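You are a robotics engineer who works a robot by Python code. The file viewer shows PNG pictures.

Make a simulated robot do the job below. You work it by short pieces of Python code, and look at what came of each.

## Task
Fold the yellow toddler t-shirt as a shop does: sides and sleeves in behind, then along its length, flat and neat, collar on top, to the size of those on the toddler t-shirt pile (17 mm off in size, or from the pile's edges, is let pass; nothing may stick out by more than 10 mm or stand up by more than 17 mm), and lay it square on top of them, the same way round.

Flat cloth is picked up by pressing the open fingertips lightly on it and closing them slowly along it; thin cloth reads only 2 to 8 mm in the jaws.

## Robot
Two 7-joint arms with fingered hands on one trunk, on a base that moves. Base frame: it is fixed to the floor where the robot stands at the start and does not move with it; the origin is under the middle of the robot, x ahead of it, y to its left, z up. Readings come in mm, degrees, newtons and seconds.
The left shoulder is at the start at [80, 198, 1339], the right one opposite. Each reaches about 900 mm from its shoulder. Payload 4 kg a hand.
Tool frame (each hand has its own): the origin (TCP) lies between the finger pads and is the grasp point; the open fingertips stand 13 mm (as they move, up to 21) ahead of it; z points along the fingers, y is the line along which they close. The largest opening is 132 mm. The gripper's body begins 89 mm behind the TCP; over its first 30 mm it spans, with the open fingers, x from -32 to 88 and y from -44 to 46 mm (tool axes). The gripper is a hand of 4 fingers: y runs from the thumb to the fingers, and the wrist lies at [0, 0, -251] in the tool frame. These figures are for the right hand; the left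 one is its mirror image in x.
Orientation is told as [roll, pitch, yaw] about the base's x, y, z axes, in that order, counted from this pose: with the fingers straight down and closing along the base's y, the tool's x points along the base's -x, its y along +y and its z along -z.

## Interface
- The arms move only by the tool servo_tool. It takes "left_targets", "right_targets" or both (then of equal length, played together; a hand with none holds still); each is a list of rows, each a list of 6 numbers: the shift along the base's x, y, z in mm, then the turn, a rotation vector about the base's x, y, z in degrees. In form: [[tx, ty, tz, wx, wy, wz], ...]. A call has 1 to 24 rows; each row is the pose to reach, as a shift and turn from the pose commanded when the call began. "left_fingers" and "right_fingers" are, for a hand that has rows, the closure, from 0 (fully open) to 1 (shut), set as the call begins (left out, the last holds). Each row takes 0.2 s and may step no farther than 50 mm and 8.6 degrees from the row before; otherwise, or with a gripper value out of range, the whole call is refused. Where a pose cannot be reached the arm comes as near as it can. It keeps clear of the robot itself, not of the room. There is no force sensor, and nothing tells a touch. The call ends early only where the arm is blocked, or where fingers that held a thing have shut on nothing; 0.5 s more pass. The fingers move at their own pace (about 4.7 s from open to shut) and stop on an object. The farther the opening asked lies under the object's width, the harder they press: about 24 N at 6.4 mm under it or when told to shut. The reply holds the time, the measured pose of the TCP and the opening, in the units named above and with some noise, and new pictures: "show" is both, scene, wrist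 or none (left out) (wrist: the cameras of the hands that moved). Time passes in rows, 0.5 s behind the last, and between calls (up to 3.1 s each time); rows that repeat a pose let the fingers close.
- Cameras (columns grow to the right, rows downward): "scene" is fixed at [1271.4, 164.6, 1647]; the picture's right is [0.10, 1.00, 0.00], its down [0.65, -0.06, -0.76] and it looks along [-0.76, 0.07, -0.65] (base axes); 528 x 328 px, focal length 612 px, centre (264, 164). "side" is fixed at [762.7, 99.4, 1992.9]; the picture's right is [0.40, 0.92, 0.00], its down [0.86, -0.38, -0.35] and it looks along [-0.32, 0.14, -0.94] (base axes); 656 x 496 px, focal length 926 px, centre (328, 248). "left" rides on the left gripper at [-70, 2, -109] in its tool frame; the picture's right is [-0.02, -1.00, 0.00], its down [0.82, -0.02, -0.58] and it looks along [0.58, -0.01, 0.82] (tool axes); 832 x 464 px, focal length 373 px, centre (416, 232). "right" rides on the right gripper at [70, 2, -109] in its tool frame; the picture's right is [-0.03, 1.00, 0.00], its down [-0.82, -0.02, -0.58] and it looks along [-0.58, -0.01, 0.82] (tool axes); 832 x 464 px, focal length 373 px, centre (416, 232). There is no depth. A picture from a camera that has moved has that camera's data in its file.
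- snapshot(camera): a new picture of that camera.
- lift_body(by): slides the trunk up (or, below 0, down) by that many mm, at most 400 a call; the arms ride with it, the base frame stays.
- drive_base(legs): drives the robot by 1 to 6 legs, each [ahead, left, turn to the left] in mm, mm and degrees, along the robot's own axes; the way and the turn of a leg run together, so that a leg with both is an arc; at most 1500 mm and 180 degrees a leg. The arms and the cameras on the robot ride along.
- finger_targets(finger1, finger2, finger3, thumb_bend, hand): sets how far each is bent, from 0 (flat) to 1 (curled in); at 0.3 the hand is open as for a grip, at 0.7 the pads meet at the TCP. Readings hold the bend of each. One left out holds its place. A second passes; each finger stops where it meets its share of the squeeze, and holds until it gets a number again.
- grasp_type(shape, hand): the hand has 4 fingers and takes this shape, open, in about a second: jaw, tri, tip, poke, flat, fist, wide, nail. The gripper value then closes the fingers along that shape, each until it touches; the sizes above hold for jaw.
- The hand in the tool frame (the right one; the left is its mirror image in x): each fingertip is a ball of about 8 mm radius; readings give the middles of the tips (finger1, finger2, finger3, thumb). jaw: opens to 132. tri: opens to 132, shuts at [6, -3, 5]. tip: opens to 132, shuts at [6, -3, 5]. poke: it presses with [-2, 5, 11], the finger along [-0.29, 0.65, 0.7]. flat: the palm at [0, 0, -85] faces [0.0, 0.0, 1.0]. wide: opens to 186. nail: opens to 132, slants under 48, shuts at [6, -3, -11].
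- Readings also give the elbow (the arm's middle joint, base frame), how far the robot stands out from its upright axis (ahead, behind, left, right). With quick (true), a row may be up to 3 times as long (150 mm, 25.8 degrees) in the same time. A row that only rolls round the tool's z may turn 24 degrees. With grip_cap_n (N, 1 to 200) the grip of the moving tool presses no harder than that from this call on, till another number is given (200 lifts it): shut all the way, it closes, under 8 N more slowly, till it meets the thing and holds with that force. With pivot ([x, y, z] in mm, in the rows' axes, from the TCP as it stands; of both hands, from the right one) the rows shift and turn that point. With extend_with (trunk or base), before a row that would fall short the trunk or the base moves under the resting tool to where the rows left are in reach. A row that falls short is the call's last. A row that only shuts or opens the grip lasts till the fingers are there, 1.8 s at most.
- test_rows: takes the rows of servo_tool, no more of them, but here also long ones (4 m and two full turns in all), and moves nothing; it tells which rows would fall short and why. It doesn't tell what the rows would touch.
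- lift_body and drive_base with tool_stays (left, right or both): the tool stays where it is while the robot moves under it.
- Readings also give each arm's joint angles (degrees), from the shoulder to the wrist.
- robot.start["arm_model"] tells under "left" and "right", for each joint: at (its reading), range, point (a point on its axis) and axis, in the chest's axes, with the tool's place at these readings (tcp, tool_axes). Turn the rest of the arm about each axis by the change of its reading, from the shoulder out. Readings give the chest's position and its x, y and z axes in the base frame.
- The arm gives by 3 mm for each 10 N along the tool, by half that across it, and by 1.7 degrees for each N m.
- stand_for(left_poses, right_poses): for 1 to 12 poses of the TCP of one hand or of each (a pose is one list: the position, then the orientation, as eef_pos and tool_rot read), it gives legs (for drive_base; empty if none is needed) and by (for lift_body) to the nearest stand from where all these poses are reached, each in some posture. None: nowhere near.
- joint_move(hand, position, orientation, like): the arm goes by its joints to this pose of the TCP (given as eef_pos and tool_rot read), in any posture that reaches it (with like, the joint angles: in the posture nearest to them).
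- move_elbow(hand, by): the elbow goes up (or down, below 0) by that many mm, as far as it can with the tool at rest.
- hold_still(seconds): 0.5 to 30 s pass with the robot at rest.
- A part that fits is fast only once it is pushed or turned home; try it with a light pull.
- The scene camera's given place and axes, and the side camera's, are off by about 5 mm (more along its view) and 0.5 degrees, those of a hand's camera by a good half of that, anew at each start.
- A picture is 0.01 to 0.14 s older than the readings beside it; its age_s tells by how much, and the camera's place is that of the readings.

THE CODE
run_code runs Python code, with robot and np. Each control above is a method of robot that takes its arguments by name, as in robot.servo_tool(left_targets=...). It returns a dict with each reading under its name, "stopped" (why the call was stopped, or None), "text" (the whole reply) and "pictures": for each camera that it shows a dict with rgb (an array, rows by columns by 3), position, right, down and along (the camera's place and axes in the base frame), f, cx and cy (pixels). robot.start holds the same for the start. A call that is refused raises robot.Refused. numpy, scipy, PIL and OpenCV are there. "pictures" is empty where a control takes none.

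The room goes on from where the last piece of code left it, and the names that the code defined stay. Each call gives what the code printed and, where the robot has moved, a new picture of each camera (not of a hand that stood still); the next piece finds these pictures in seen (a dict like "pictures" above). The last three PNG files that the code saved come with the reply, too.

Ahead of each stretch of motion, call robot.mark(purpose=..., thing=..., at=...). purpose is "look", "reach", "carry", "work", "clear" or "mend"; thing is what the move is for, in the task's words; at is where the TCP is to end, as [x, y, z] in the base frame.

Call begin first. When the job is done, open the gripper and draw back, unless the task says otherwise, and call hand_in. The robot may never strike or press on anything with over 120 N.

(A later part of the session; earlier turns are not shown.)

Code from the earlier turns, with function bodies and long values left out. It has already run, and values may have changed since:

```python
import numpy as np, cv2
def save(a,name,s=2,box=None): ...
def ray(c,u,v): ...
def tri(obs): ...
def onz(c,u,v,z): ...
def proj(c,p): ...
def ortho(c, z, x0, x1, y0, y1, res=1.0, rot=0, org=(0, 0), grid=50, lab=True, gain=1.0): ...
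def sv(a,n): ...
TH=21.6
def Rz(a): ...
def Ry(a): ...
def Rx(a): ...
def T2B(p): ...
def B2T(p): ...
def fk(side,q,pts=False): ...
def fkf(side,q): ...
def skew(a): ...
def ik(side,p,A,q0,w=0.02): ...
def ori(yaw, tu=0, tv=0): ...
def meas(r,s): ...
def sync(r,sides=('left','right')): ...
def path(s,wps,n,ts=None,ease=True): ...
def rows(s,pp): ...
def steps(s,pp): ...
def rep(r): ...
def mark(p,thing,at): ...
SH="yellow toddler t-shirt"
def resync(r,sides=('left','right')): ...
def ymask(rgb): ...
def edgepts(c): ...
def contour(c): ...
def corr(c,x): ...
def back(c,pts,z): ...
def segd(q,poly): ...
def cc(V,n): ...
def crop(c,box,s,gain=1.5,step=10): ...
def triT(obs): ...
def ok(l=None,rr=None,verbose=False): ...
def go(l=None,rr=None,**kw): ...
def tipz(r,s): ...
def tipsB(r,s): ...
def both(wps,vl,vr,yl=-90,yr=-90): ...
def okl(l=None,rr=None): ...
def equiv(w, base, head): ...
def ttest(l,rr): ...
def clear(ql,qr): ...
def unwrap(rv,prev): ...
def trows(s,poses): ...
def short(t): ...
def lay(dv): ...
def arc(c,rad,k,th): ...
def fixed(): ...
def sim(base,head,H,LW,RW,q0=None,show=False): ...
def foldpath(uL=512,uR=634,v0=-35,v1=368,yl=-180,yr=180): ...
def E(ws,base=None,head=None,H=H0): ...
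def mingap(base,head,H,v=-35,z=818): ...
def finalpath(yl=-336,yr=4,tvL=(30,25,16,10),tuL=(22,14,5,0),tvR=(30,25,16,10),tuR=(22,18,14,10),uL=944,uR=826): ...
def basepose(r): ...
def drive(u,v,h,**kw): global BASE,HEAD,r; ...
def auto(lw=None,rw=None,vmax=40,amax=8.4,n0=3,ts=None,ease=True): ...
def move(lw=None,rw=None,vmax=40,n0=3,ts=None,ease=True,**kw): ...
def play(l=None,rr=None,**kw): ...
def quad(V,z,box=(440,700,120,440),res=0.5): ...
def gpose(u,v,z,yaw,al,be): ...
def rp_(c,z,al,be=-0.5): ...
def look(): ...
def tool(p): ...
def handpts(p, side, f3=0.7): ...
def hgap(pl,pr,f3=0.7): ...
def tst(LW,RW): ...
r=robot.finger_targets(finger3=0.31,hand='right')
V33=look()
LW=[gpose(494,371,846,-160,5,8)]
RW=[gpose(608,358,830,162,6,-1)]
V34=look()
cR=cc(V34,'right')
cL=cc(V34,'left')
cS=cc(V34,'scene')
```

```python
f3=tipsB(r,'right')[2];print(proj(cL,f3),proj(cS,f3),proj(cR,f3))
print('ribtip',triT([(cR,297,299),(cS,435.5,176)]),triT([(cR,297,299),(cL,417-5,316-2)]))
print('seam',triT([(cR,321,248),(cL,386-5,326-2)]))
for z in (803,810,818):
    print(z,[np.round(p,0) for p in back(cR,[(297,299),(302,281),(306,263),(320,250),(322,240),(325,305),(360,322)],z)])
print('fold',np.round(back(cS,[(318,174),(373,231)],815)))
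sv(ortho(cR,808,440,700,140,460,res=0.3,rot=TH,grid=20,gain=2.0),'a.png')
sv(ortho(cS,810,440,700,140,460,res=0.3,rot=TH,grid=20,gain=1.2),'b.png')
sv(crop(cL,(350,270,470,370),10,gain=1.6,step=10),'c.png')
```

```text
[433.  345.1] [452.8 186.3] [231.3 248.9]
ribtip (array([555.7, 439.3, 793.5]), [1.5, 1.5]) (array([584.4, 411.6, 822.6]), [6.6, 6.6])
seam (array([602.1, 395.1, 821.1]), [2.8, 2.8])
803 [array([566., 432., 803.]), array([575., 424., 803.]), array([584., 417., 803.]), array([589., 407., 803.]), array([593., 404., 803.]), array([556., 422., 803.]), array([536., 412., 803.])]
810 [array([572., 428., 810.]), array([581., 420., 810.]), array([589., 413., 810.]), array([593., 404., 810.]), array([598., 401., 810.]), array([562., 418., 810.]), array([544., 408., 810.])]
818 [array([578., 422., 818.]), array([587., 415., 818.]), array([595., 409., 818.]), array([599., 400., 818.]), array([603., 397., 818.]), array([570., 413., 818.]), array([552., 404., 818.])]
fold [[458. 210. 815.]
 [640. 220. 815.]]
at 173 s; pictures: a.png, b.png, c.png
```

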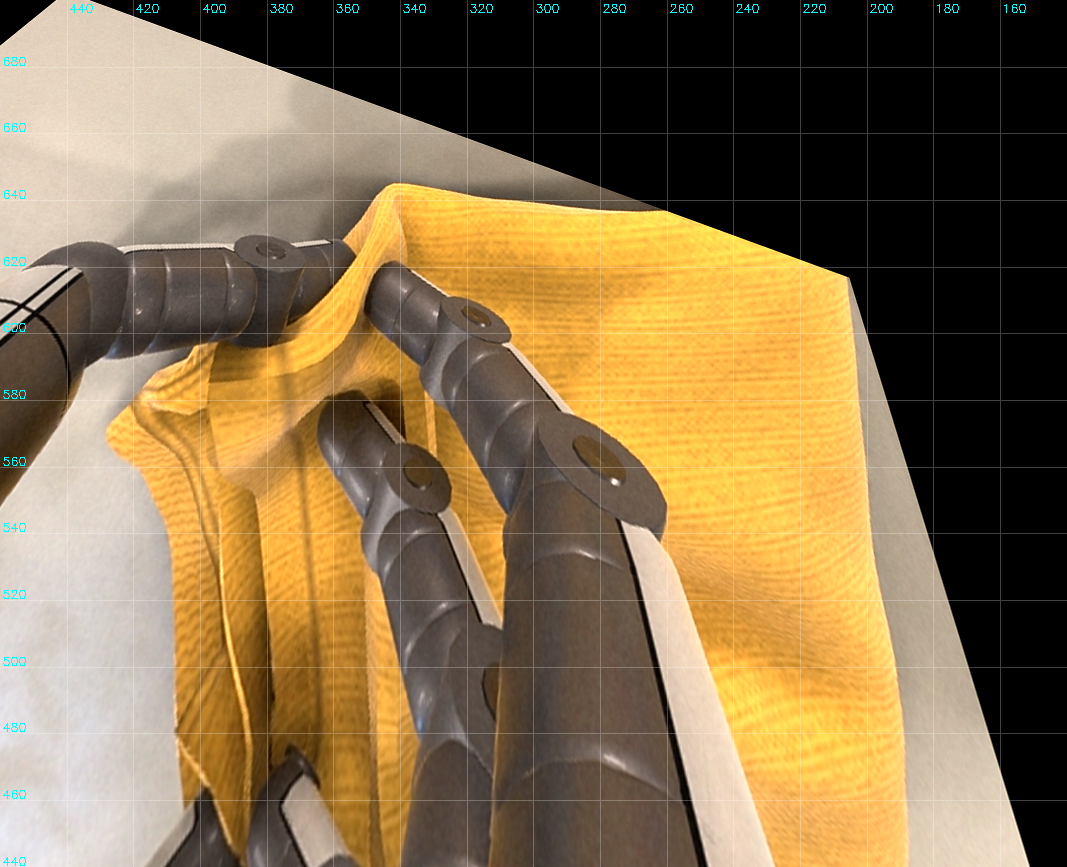

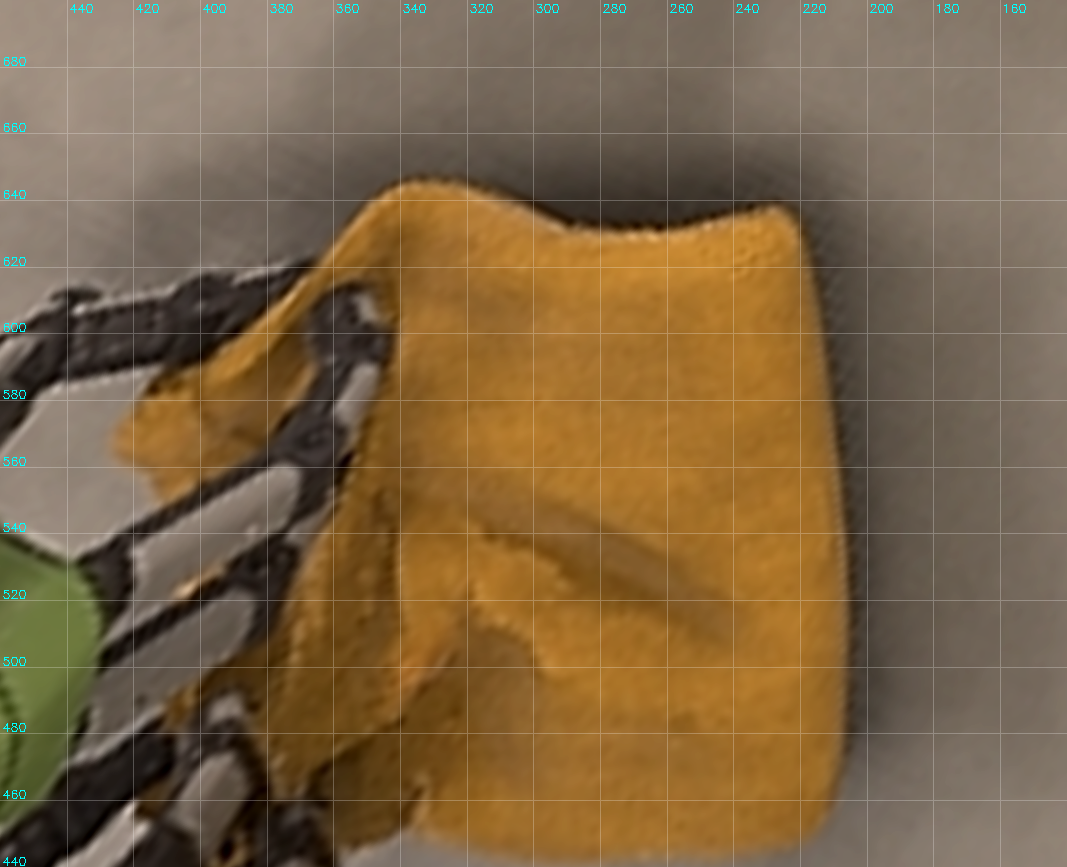

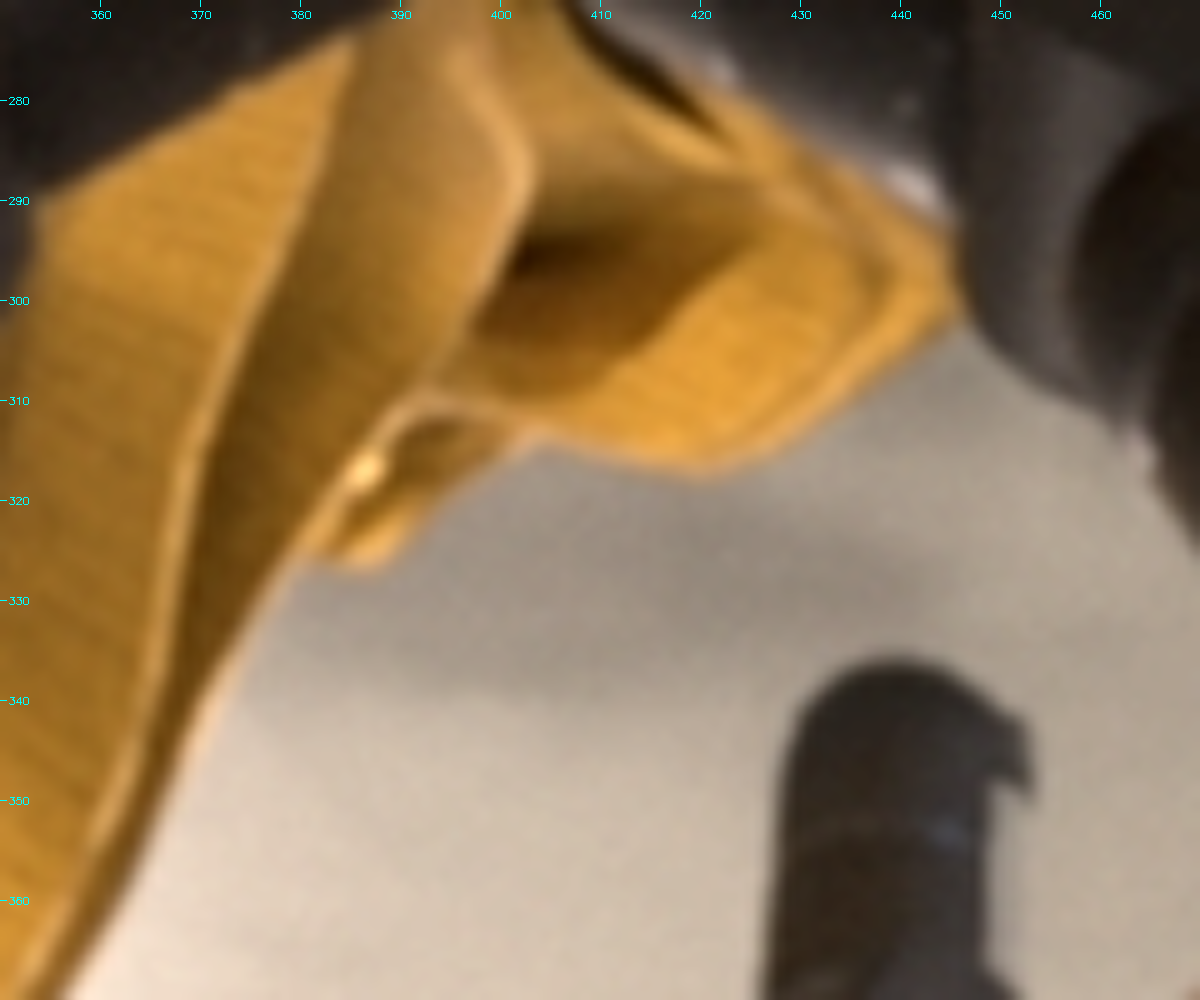

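```python
mark('mend',SH,[593,372,822])
LW=[gpose(494,371,844,-160,5,12),gpose(494,371,840,-160,5,14),gpose(494,371,838,-160,5,14)]
RW=[gpose(604,362,840,162,5,-1),gpose(593,372,838,162,4,-1),gpose(593,372,823,162,4,-1)]
print(hgap(LW[-1],RW[-1],0.3))
move(LW,RW,n0=8)
print('tips R',[np.round(B2T(p),1) for p in tipsB(r,'right')])
V35=look()
cR=cc(V35,'right');cL=cc(V35,'left');cS=cc(V35,'scene');cD=cc(V35,'side')
sv(crop(cS,(300,110,490,260),6,gain=1.3,step=10),'c.png')
sv(crop(cR,(200,60,560,464),3,gain=2.2,step=20),'a.png')
sv(ortho(cR,808,440,700,140,460,res=0.3,rot=TH,grid=20,gain=2.0),'b.png')
```

```text
(np.float64(19.8), array([520., 337., 863.]), array([560., 327., 859.]))
rows 8
t 175.3 stopped None chest z 1323.9
left [494.1 370.8 837.8] err [ 0.1 -0.2 -0.2] aerr [ 0.  -0.  -0.2] open 0.0 q [ -17.  -38.   53.   90.   40. -110.  -53.]
   tips y [17.4 11.5 -4.8 -1.4] z [4.7 6.7 6.1 4.5] lowest [822.3 828.6 828.  820.9] bend [0.65, 0.68, 0.71, 0.7]
right [593.1 371.9 823.6] err [ 0.1 -0.1  0.6] aerr [-0.1 -0.1  0. ] open 1.5 q [-29.   2.  59.  29. 141. 116. -46.]
   tips y [ 10.2   9.  -72.2  -7.5] z [4.  4.6 5.4 3.3] lowest [812.1 811.9 805.3 811.5] bend [0.7, 0.69, 0.31, 0.68]
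tips R [array([606.8, 356.4, 820.1]), array([572.6, 368.8, 819.9]), array([597.9, 445.7, 813.3]), array([612.4, 373.2, 819.5])]
at 175 s; pictures: scene, right, left, side, c.png, a.png, b.png
```

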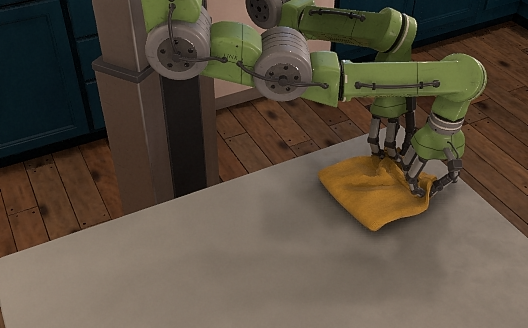

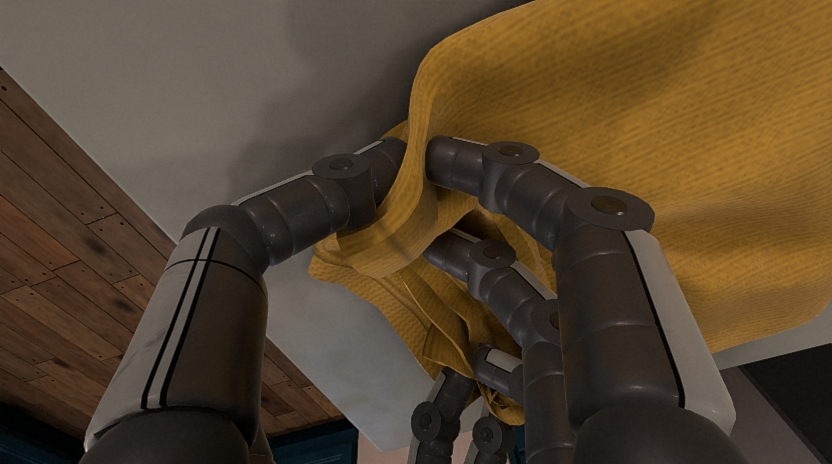

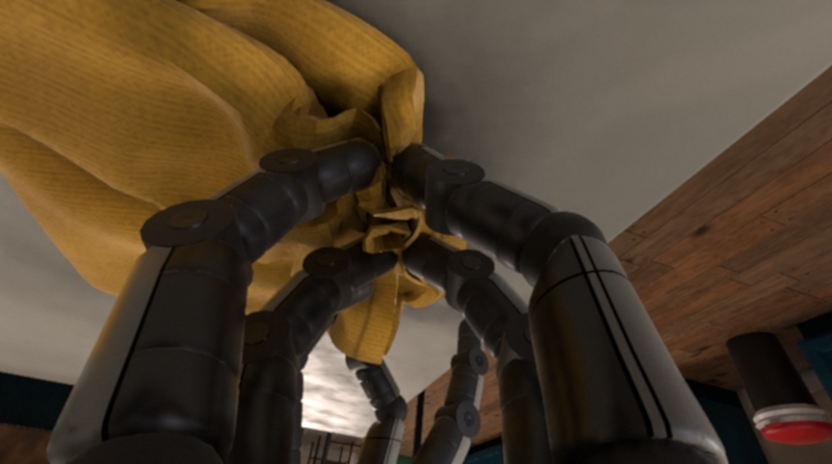

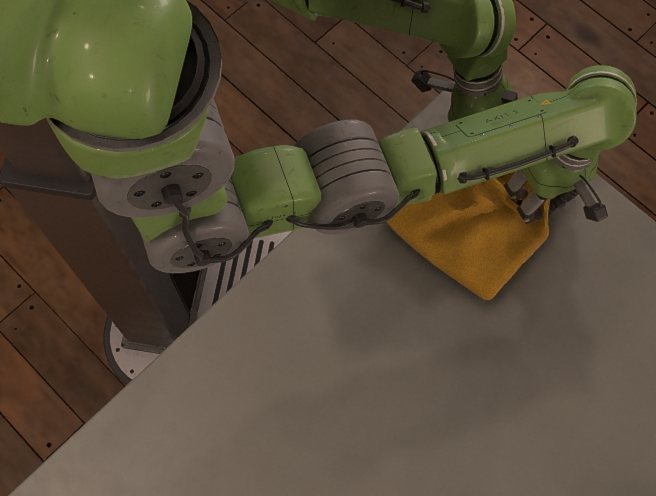

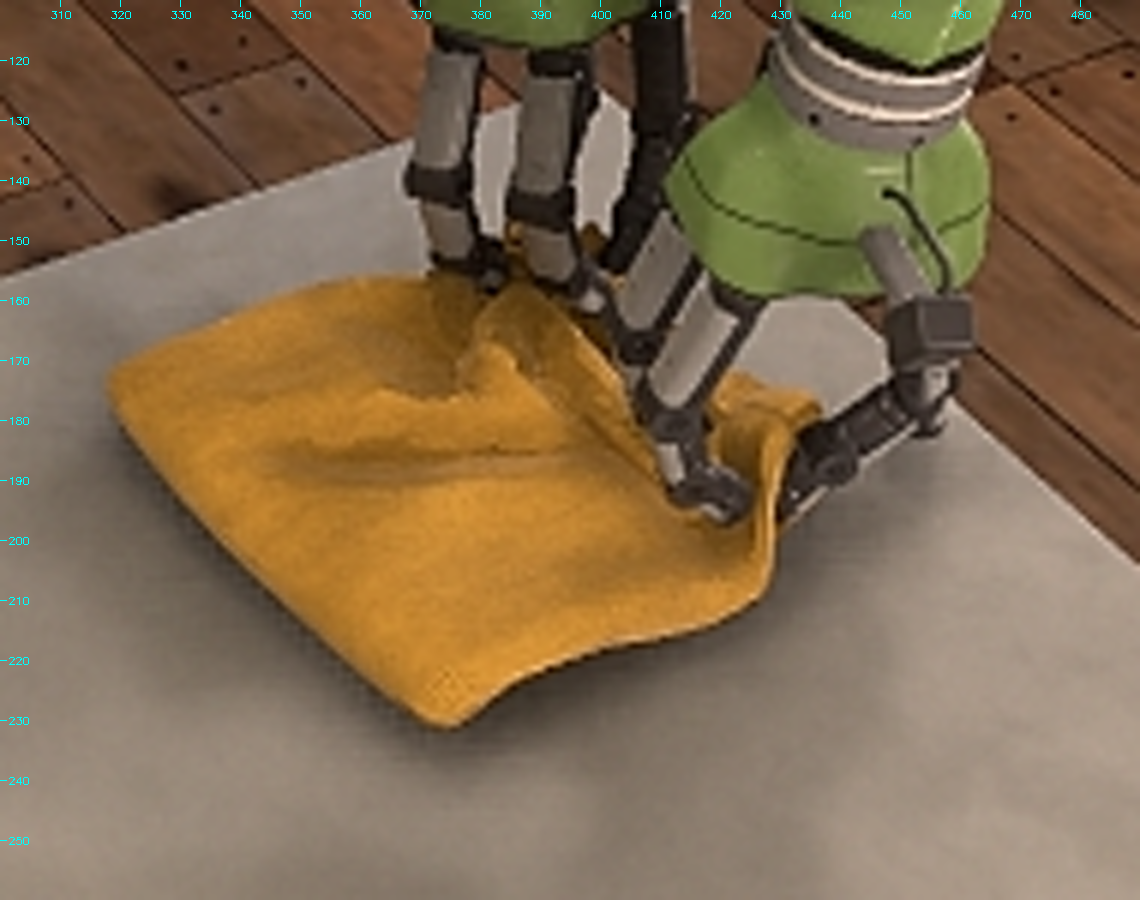

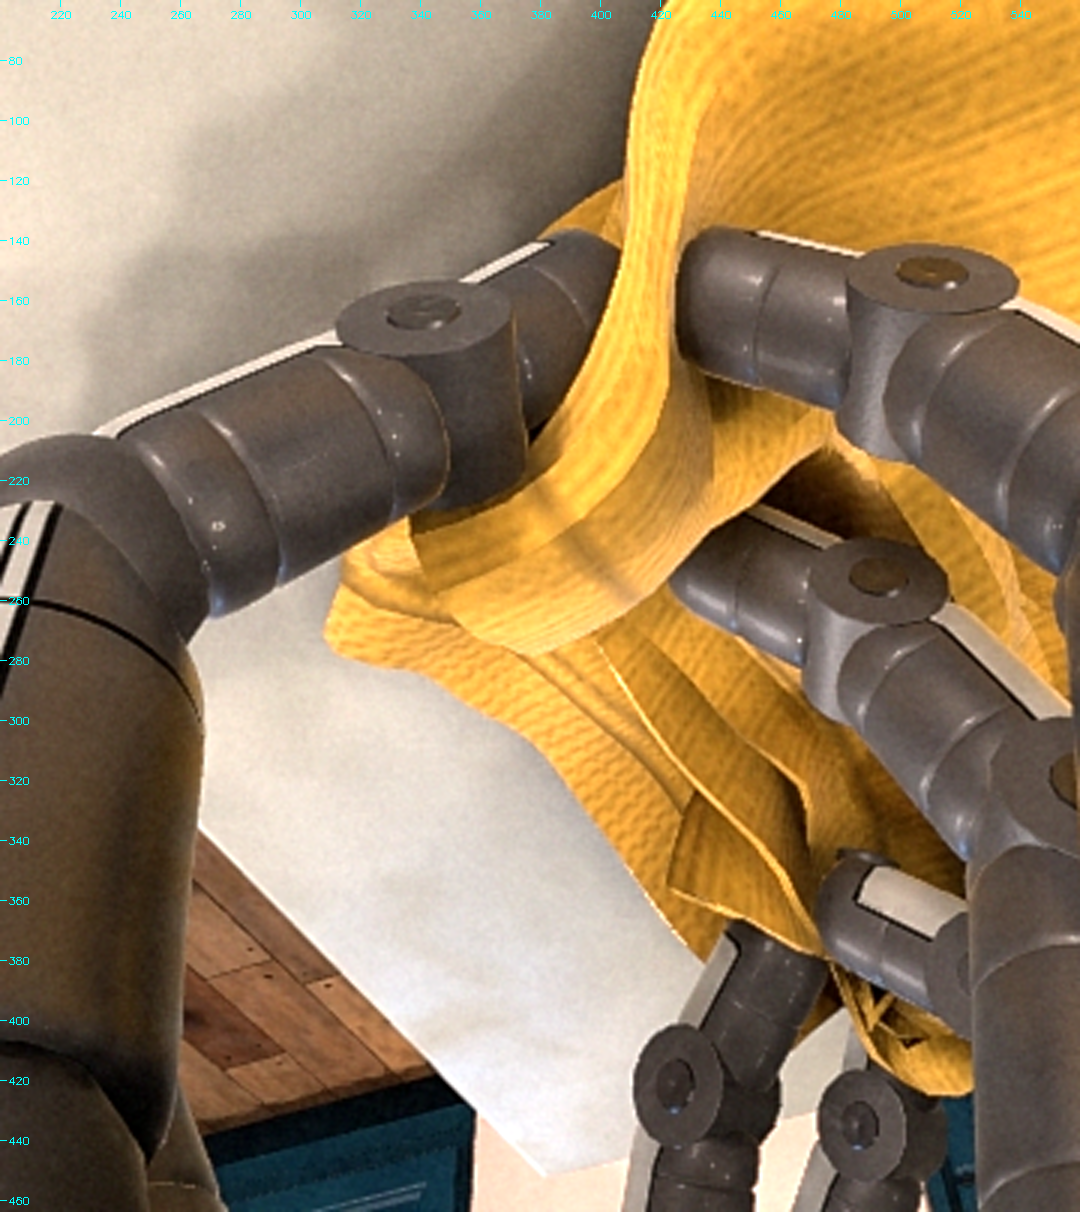

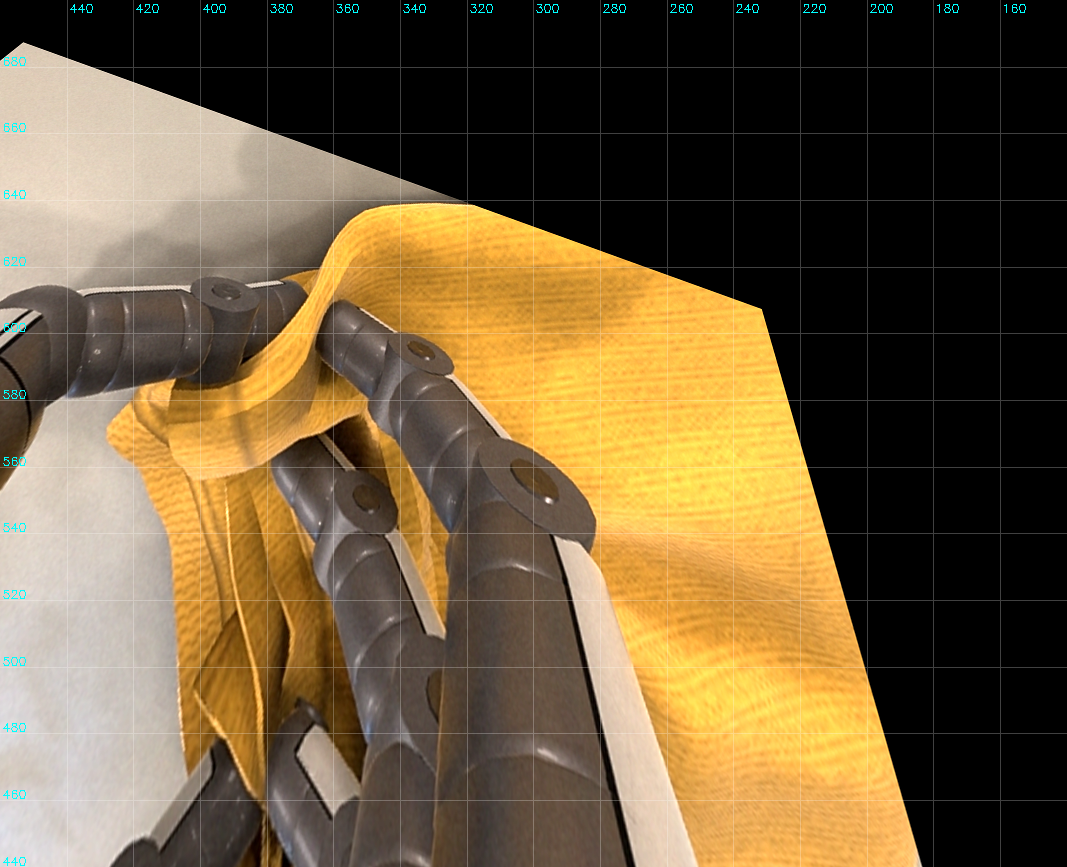

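```python
mark('mend',SH,[593,372,818.7])
r=robot.finger_targets(finger3=0.41,hand='right')
move(None,[gpose(593,372,818.5,162,4,-1)],n0=2)
r=robot.finger_targets(finger3=0.54,hand='right')
print(r['stopped'],r['right_bend'],r['right_fingertips'])
print('tips R',[np.round(B2T(p),1) for p in tipsB(r,'right')])
V36=look()
cR=cc(V36,'right');cL=cc(V36,'left');cS=cc(V36,'scene');cD=cc(V36,'side')
sv(crop(cS,(400,150,470,220),14,gain=1.3,step=10),'c.png')
sv(crop(cR,(240,120,520,400),4,gain=2.2,step=20),'a.png')
sv(crop(cL,(340,230,520,400),6,gain=1.8,step=10),'b.png')
```

```text
rows 2
t 177.3 stopped None chest z 1323.9
left [494.  370.7 838. ] err [ 0.  -0.3  0. ] aerr [ 0.  -0.  -0.2] open 0.0 q [ -17.  -38.   53.   90.   40. -110.  -53.]
   tips y [17.4 11.5 -4.8 -1.4] z [4.7 6.7 6.1 4.5] lowest [822.5 828.8 828.2 821.1] bend [0.65, 0.68, 0.71, 0.7]
right [592.9 371.8 820.5] err [-0.1 -0.2  2. ] aerr [-0.1 -0.1  0. ] open 1.3 q [-29.   2.  59.  29. 142. 116. -46.]
   tips y [  8.8   9.  -56.4  -7.5] z [2.9 4.6 4.2 3.3] lowest [810.  808.8 804.6 808.4] bend [0.7, 0.69, 0.41, 0.68]
None [0.7, 0.69, 0.53, 0.68] [[18.0, 8.8, 2.9], [-18.4, 9.0, 4.6], [-18.0, -36.2, 5.6], [18.1, -7.5, 3.3]]
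tips R [array([607.2, 357.7, 818. ]), array([572.5, 368.8, 816.8]), array([586.9, 411.4, 812.6]), array([612.3, 373.1, 816.4])]
at 178 s; pictures: scene, right, side, c.png, a.png, b.png
```

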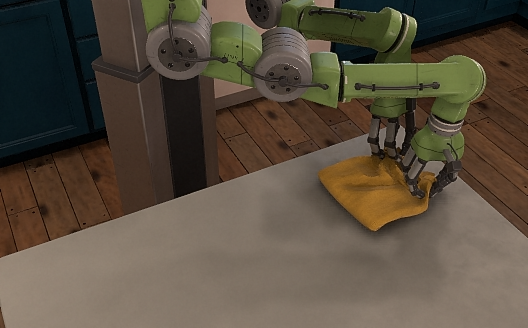

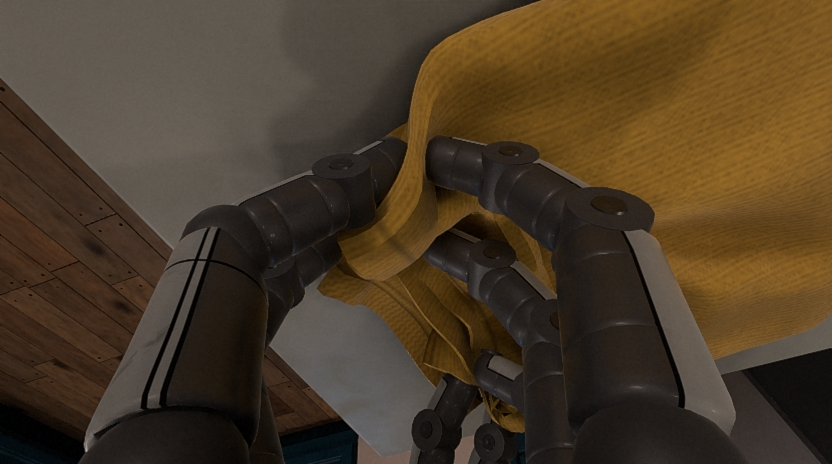

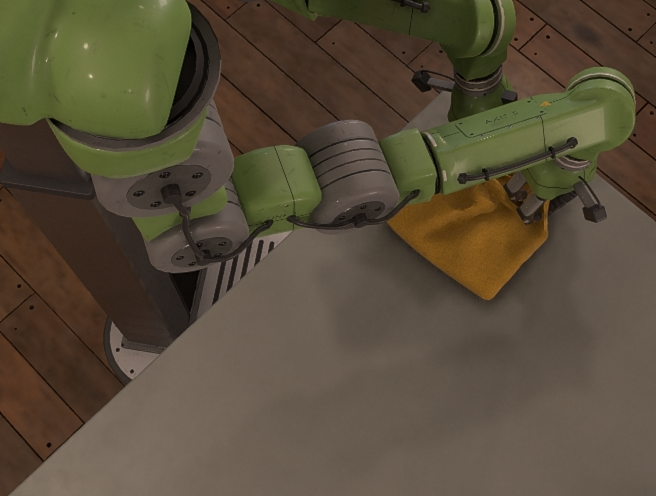

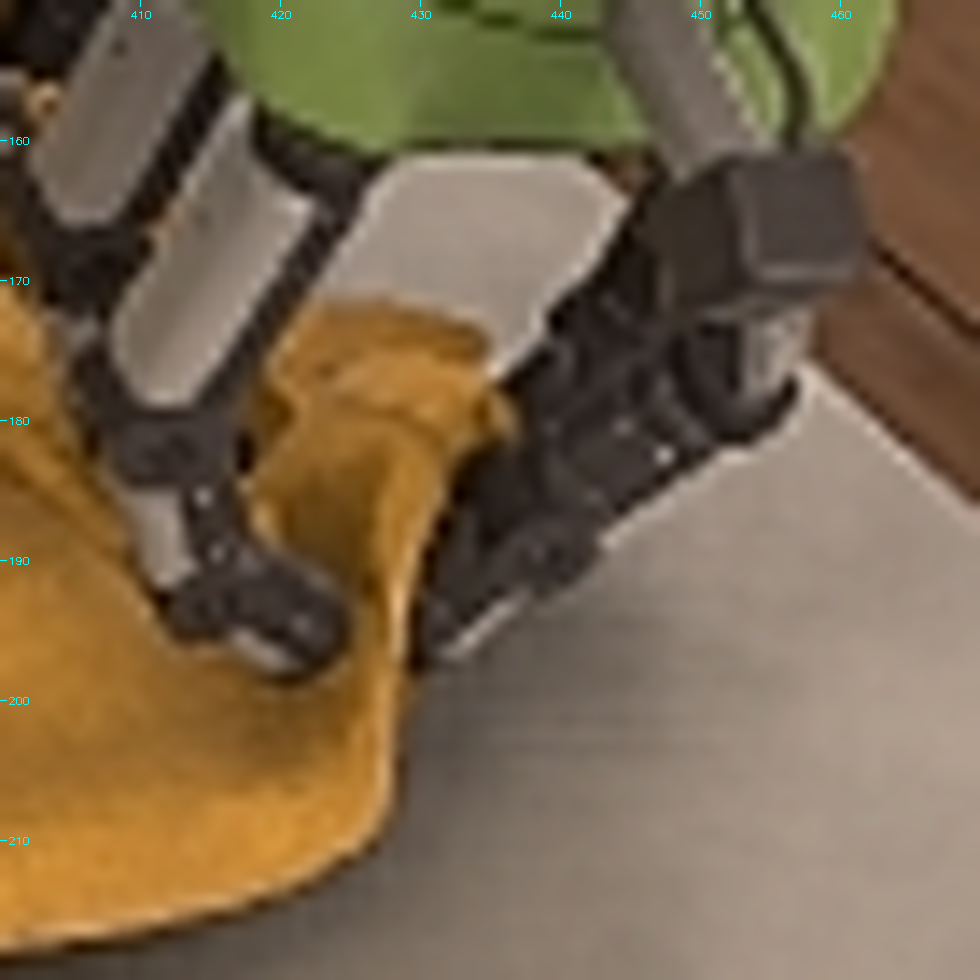

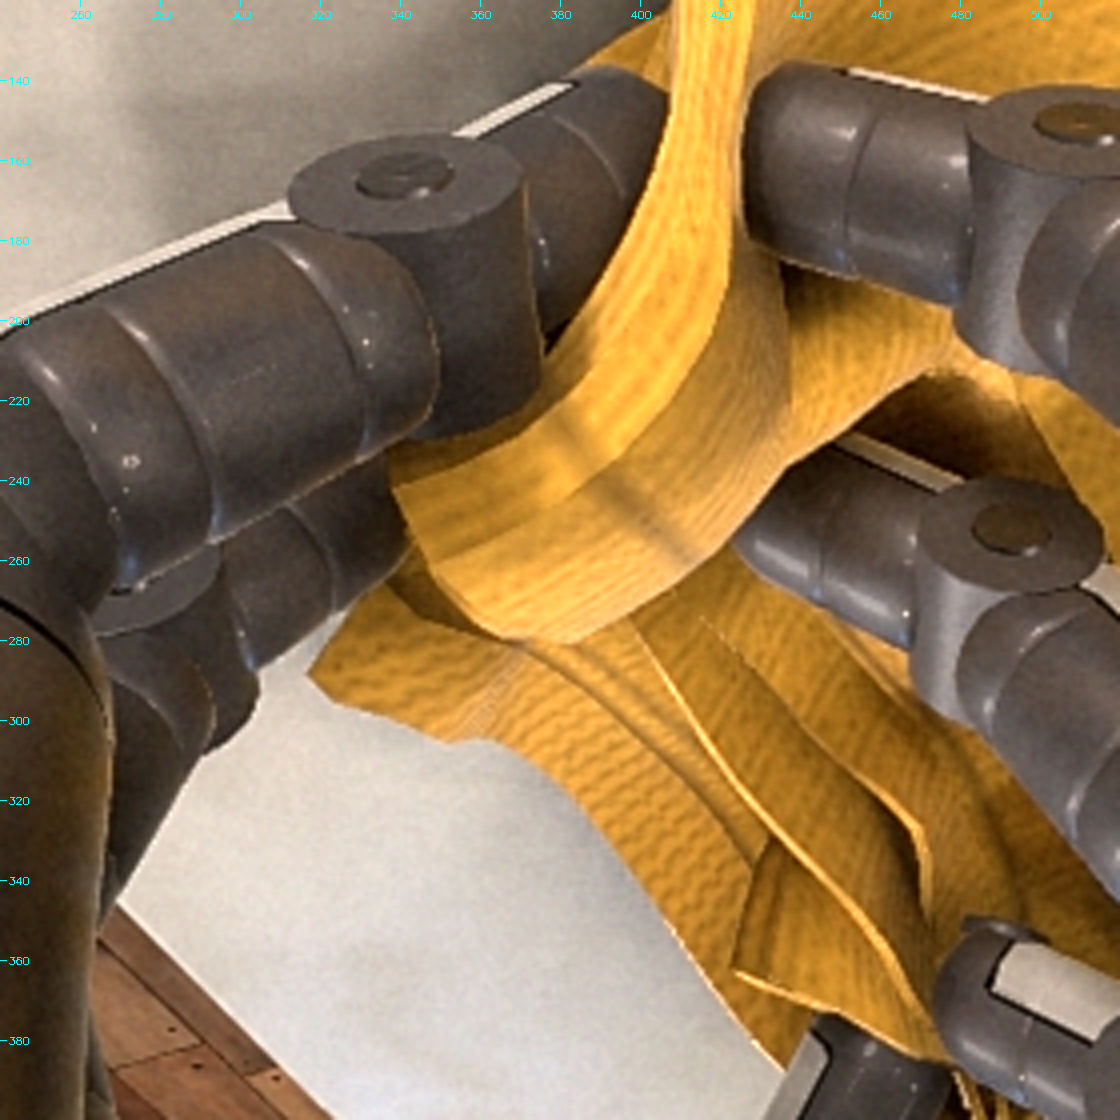

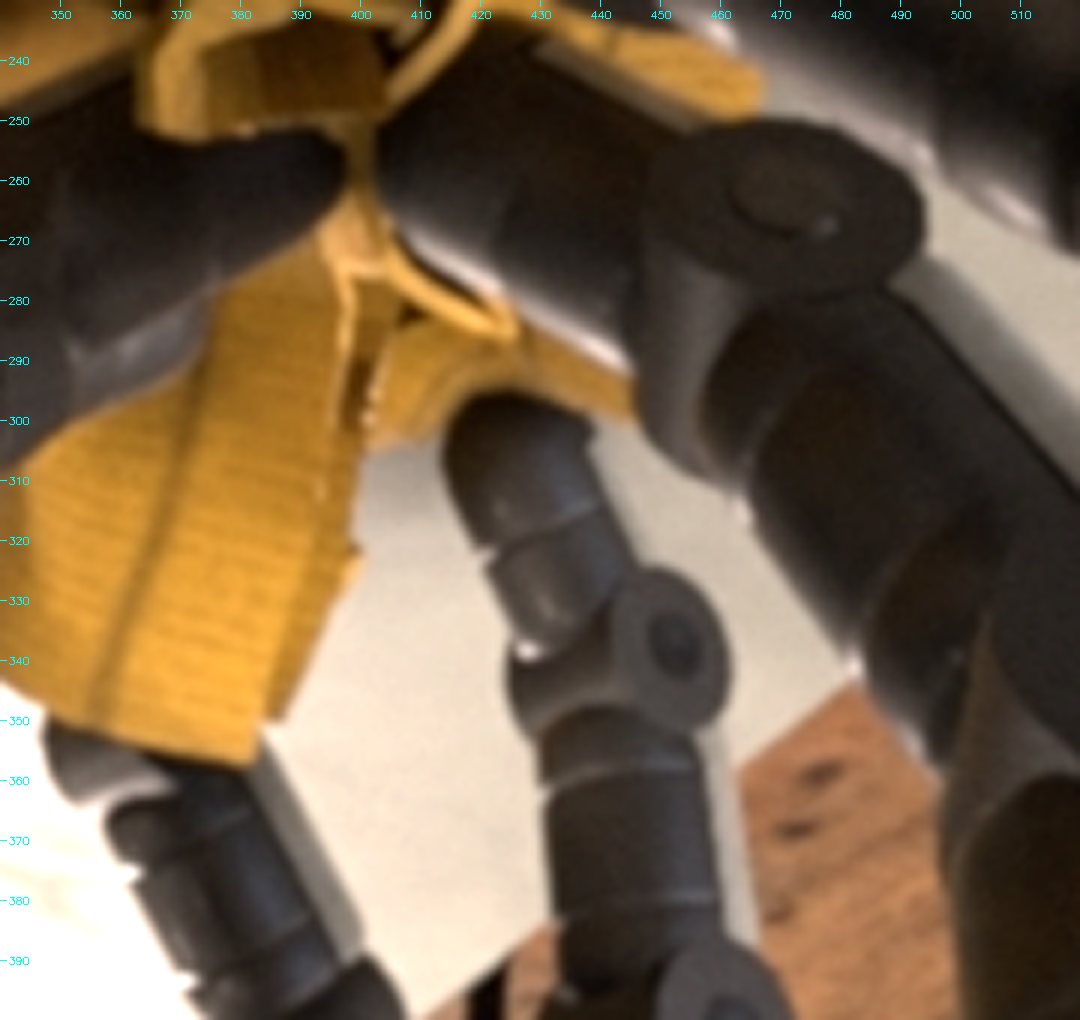

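```python
move(None,[gpose(593,372,818.3,162,8.5,-1)],n0=2)
r=robot.finger_targets(finger3=0.62,hand='right')
print(r['stopped'],r['right_bend'],r['right_fingertips'])
print('tips R',[np.round(B2T(p),1) for p in tipsB(r,'right')])
V37=look()
cR=cc(V37,'right');cL=cc(V37,'left');cS=cc(V37,'scene');cD=cc(V37,'side')
sv(crop(cS,(400,150,470,220),14,gain=1.3,step=10),'c.png')
sv(crop(cR,(240,120,520,400),4,gain=2.2,step=20),'a.png')
sv(crop(cL,(340,230,520,400),6,gain=1.8,step=10),'b.png')
```

```text
rows 2
t 178.9 stopped None chest z 1323.8
left [494.2 371.1 837.7] err [ 0.2  0.1 -0.3] aerr [-0.   0.1 -0.2] open 0.0 q [ -17.  -38.   53.   90.   40. -110.  -53.]
   tips y [17.4 11.5 -4.8 -1.4] z [4.7 6.7 6.1 4.5] lowest [822.2 828.5 827.8 820.8] bend [0.65, 0.68, 0.71, 0.7]
right [593.1 372.6 819.7] err [0.1 0.6 1.4] aerr [ 0.2 -0.1  0.1] open 1.3 q [-29.   8.  56.  24. 140. 119. -47.]
   tips y [ 11.1   9.  -34.7  -7.5] z [2.6 4.6 5.5 3.3] lowest [810.4 808.7 801.5 807.1] bend [0.7, 0.69, 0.53, 0.68]
None [0.7, 0.69, 0.61, 0.68] [[18.0, 8.9, 2.1], [-18.4, 9.0, 4.6], [-18.3, -21.8, 6.0], [18.1, -7.5, 3.3]]
tips R [array([607.3, 358. , 819. ]), array([572.6, 369. , 817.1]), array([582.1, 397.8, 811.3]), array([612.4, 373.3, 815.5])]
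at 180 s; pictures: scene, right, side, c.png, a.png, b.png
```

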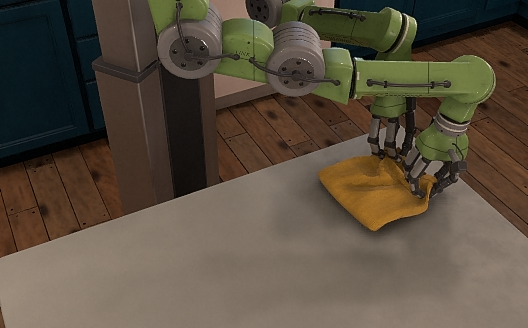

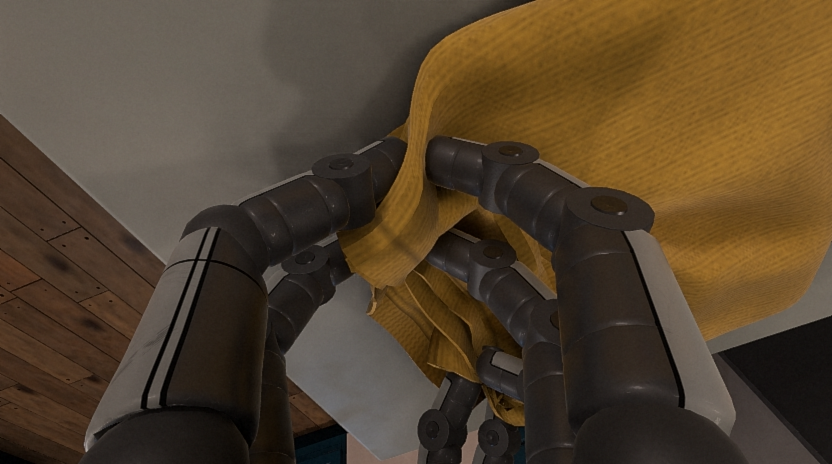

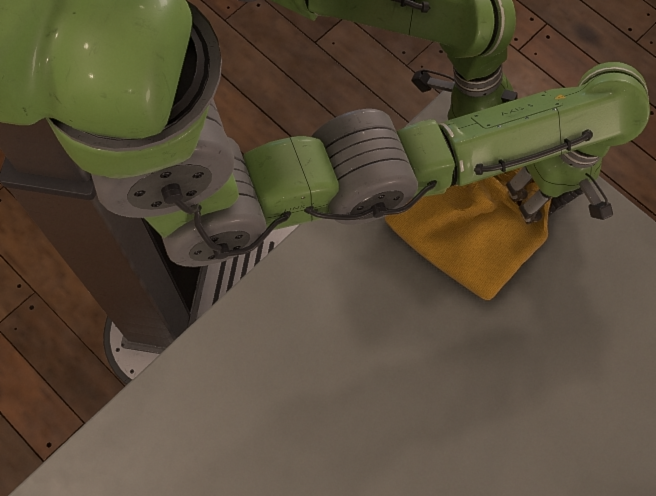

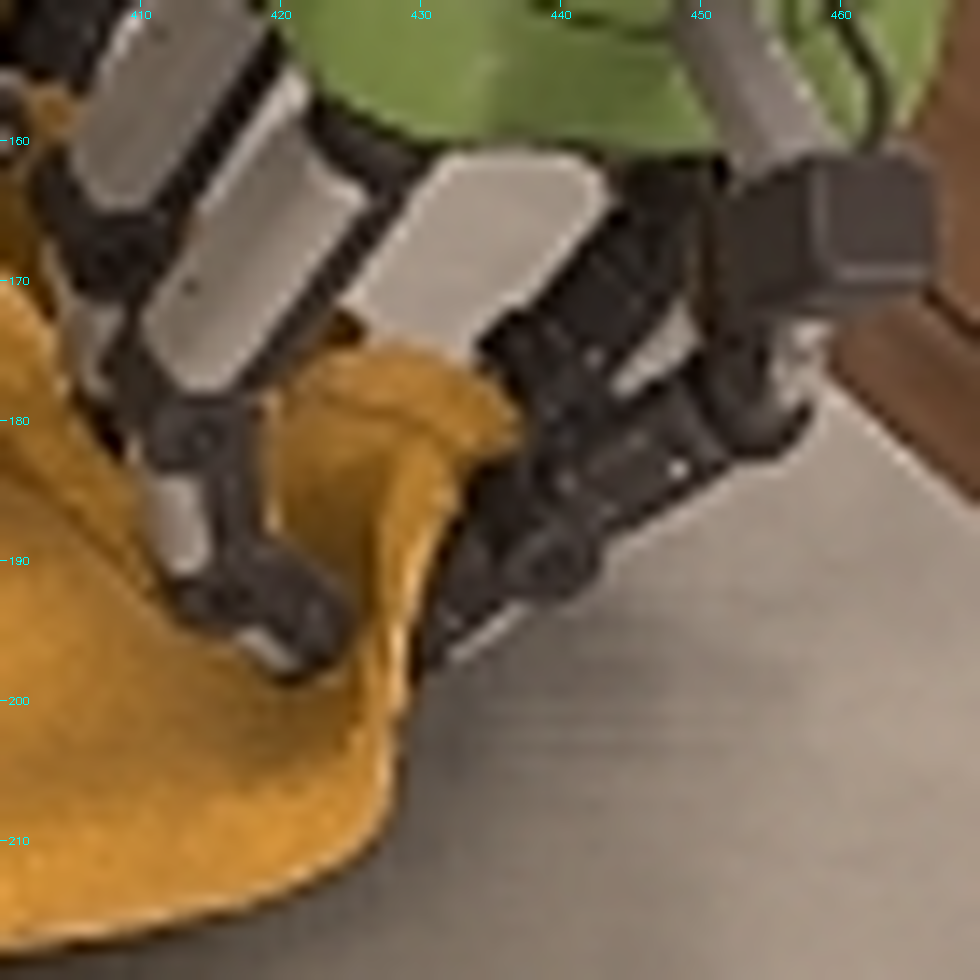

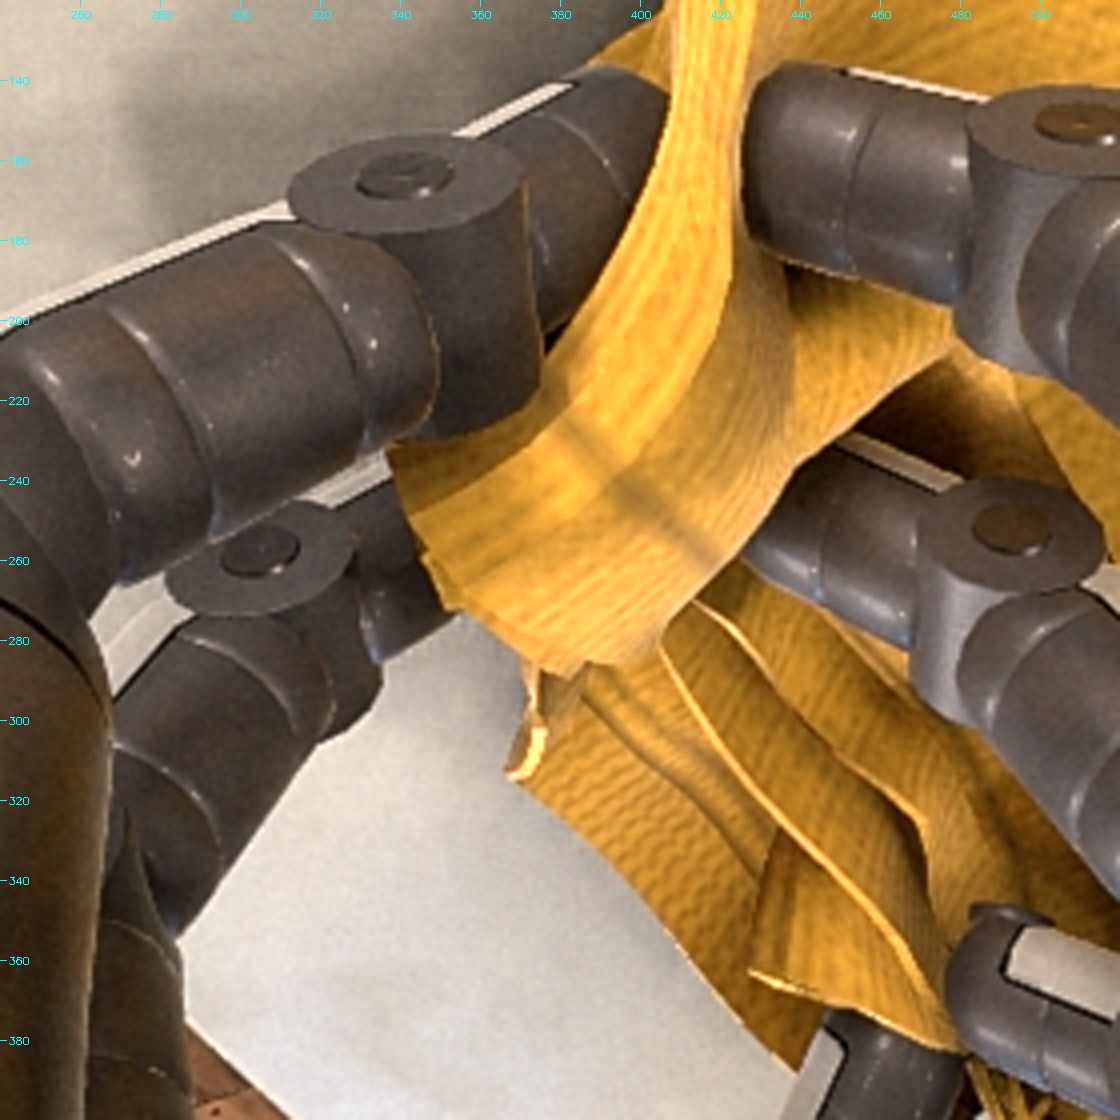

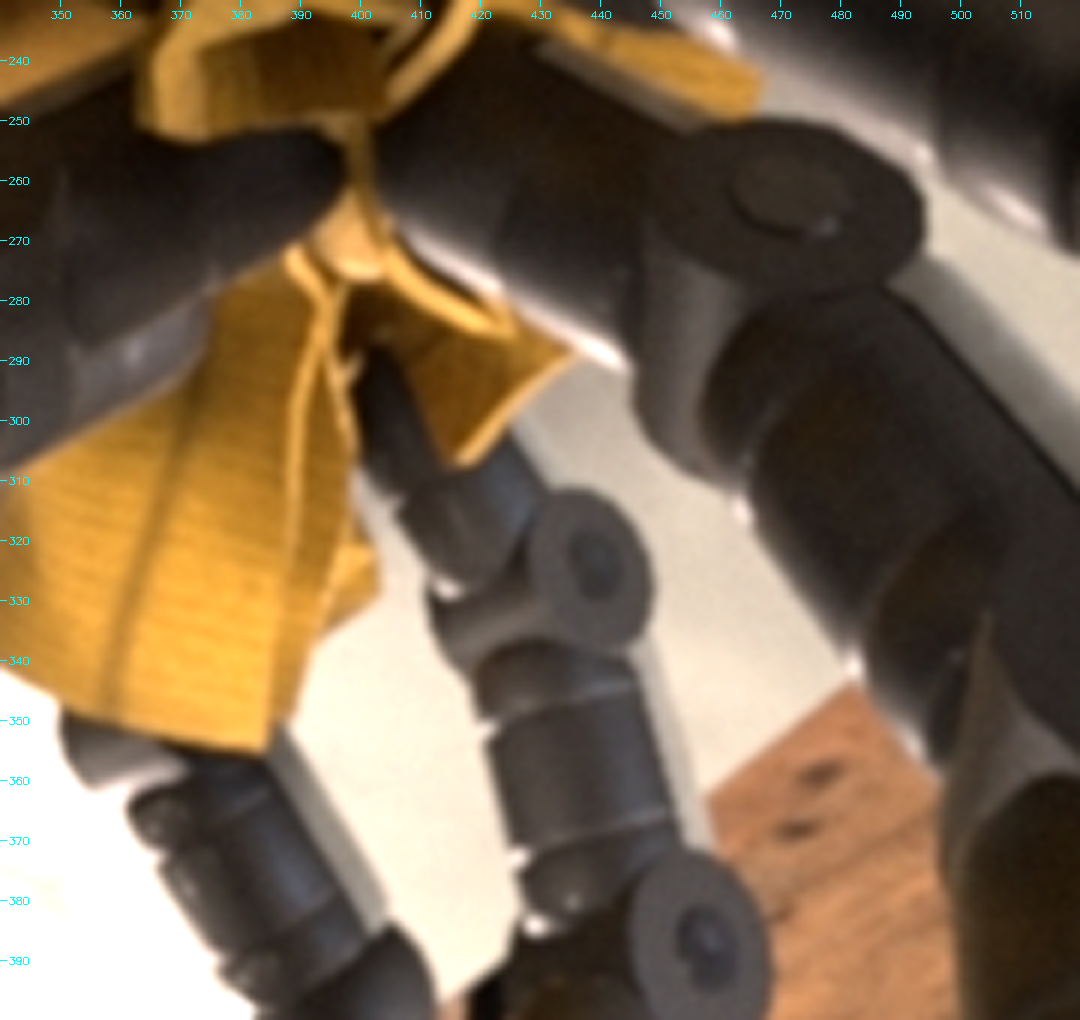

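```python
r=robot.finger_targets(finger3=0.85,hand='right')
print(r['stopped'],r['right_bend'],r['right_fingertips'],r['right_opening'])
V38=look()
cR=cc(V38,'right');cL=cc(V38,'left');cS=cc(V38,'scene');cD=cc(V38,'side')
sv(crop(cR,(240,120,520,400),4,gain=2.2,step=20),'a.png')
sv(crop(cL,(340,230,520,400),6,gain=1.8,step=10),'b.png')
```

```text
None [0.7, 0.65, 0.76, 0.68] [[18.8, 10.3, 1.5], [-17.7, 15.1, 6.7], [-18.0, 1.3, -3.9], [18.1, -7.5, 3.3]] 1.3
at 182 s; pictures: scene, side, a.png, b.png
```

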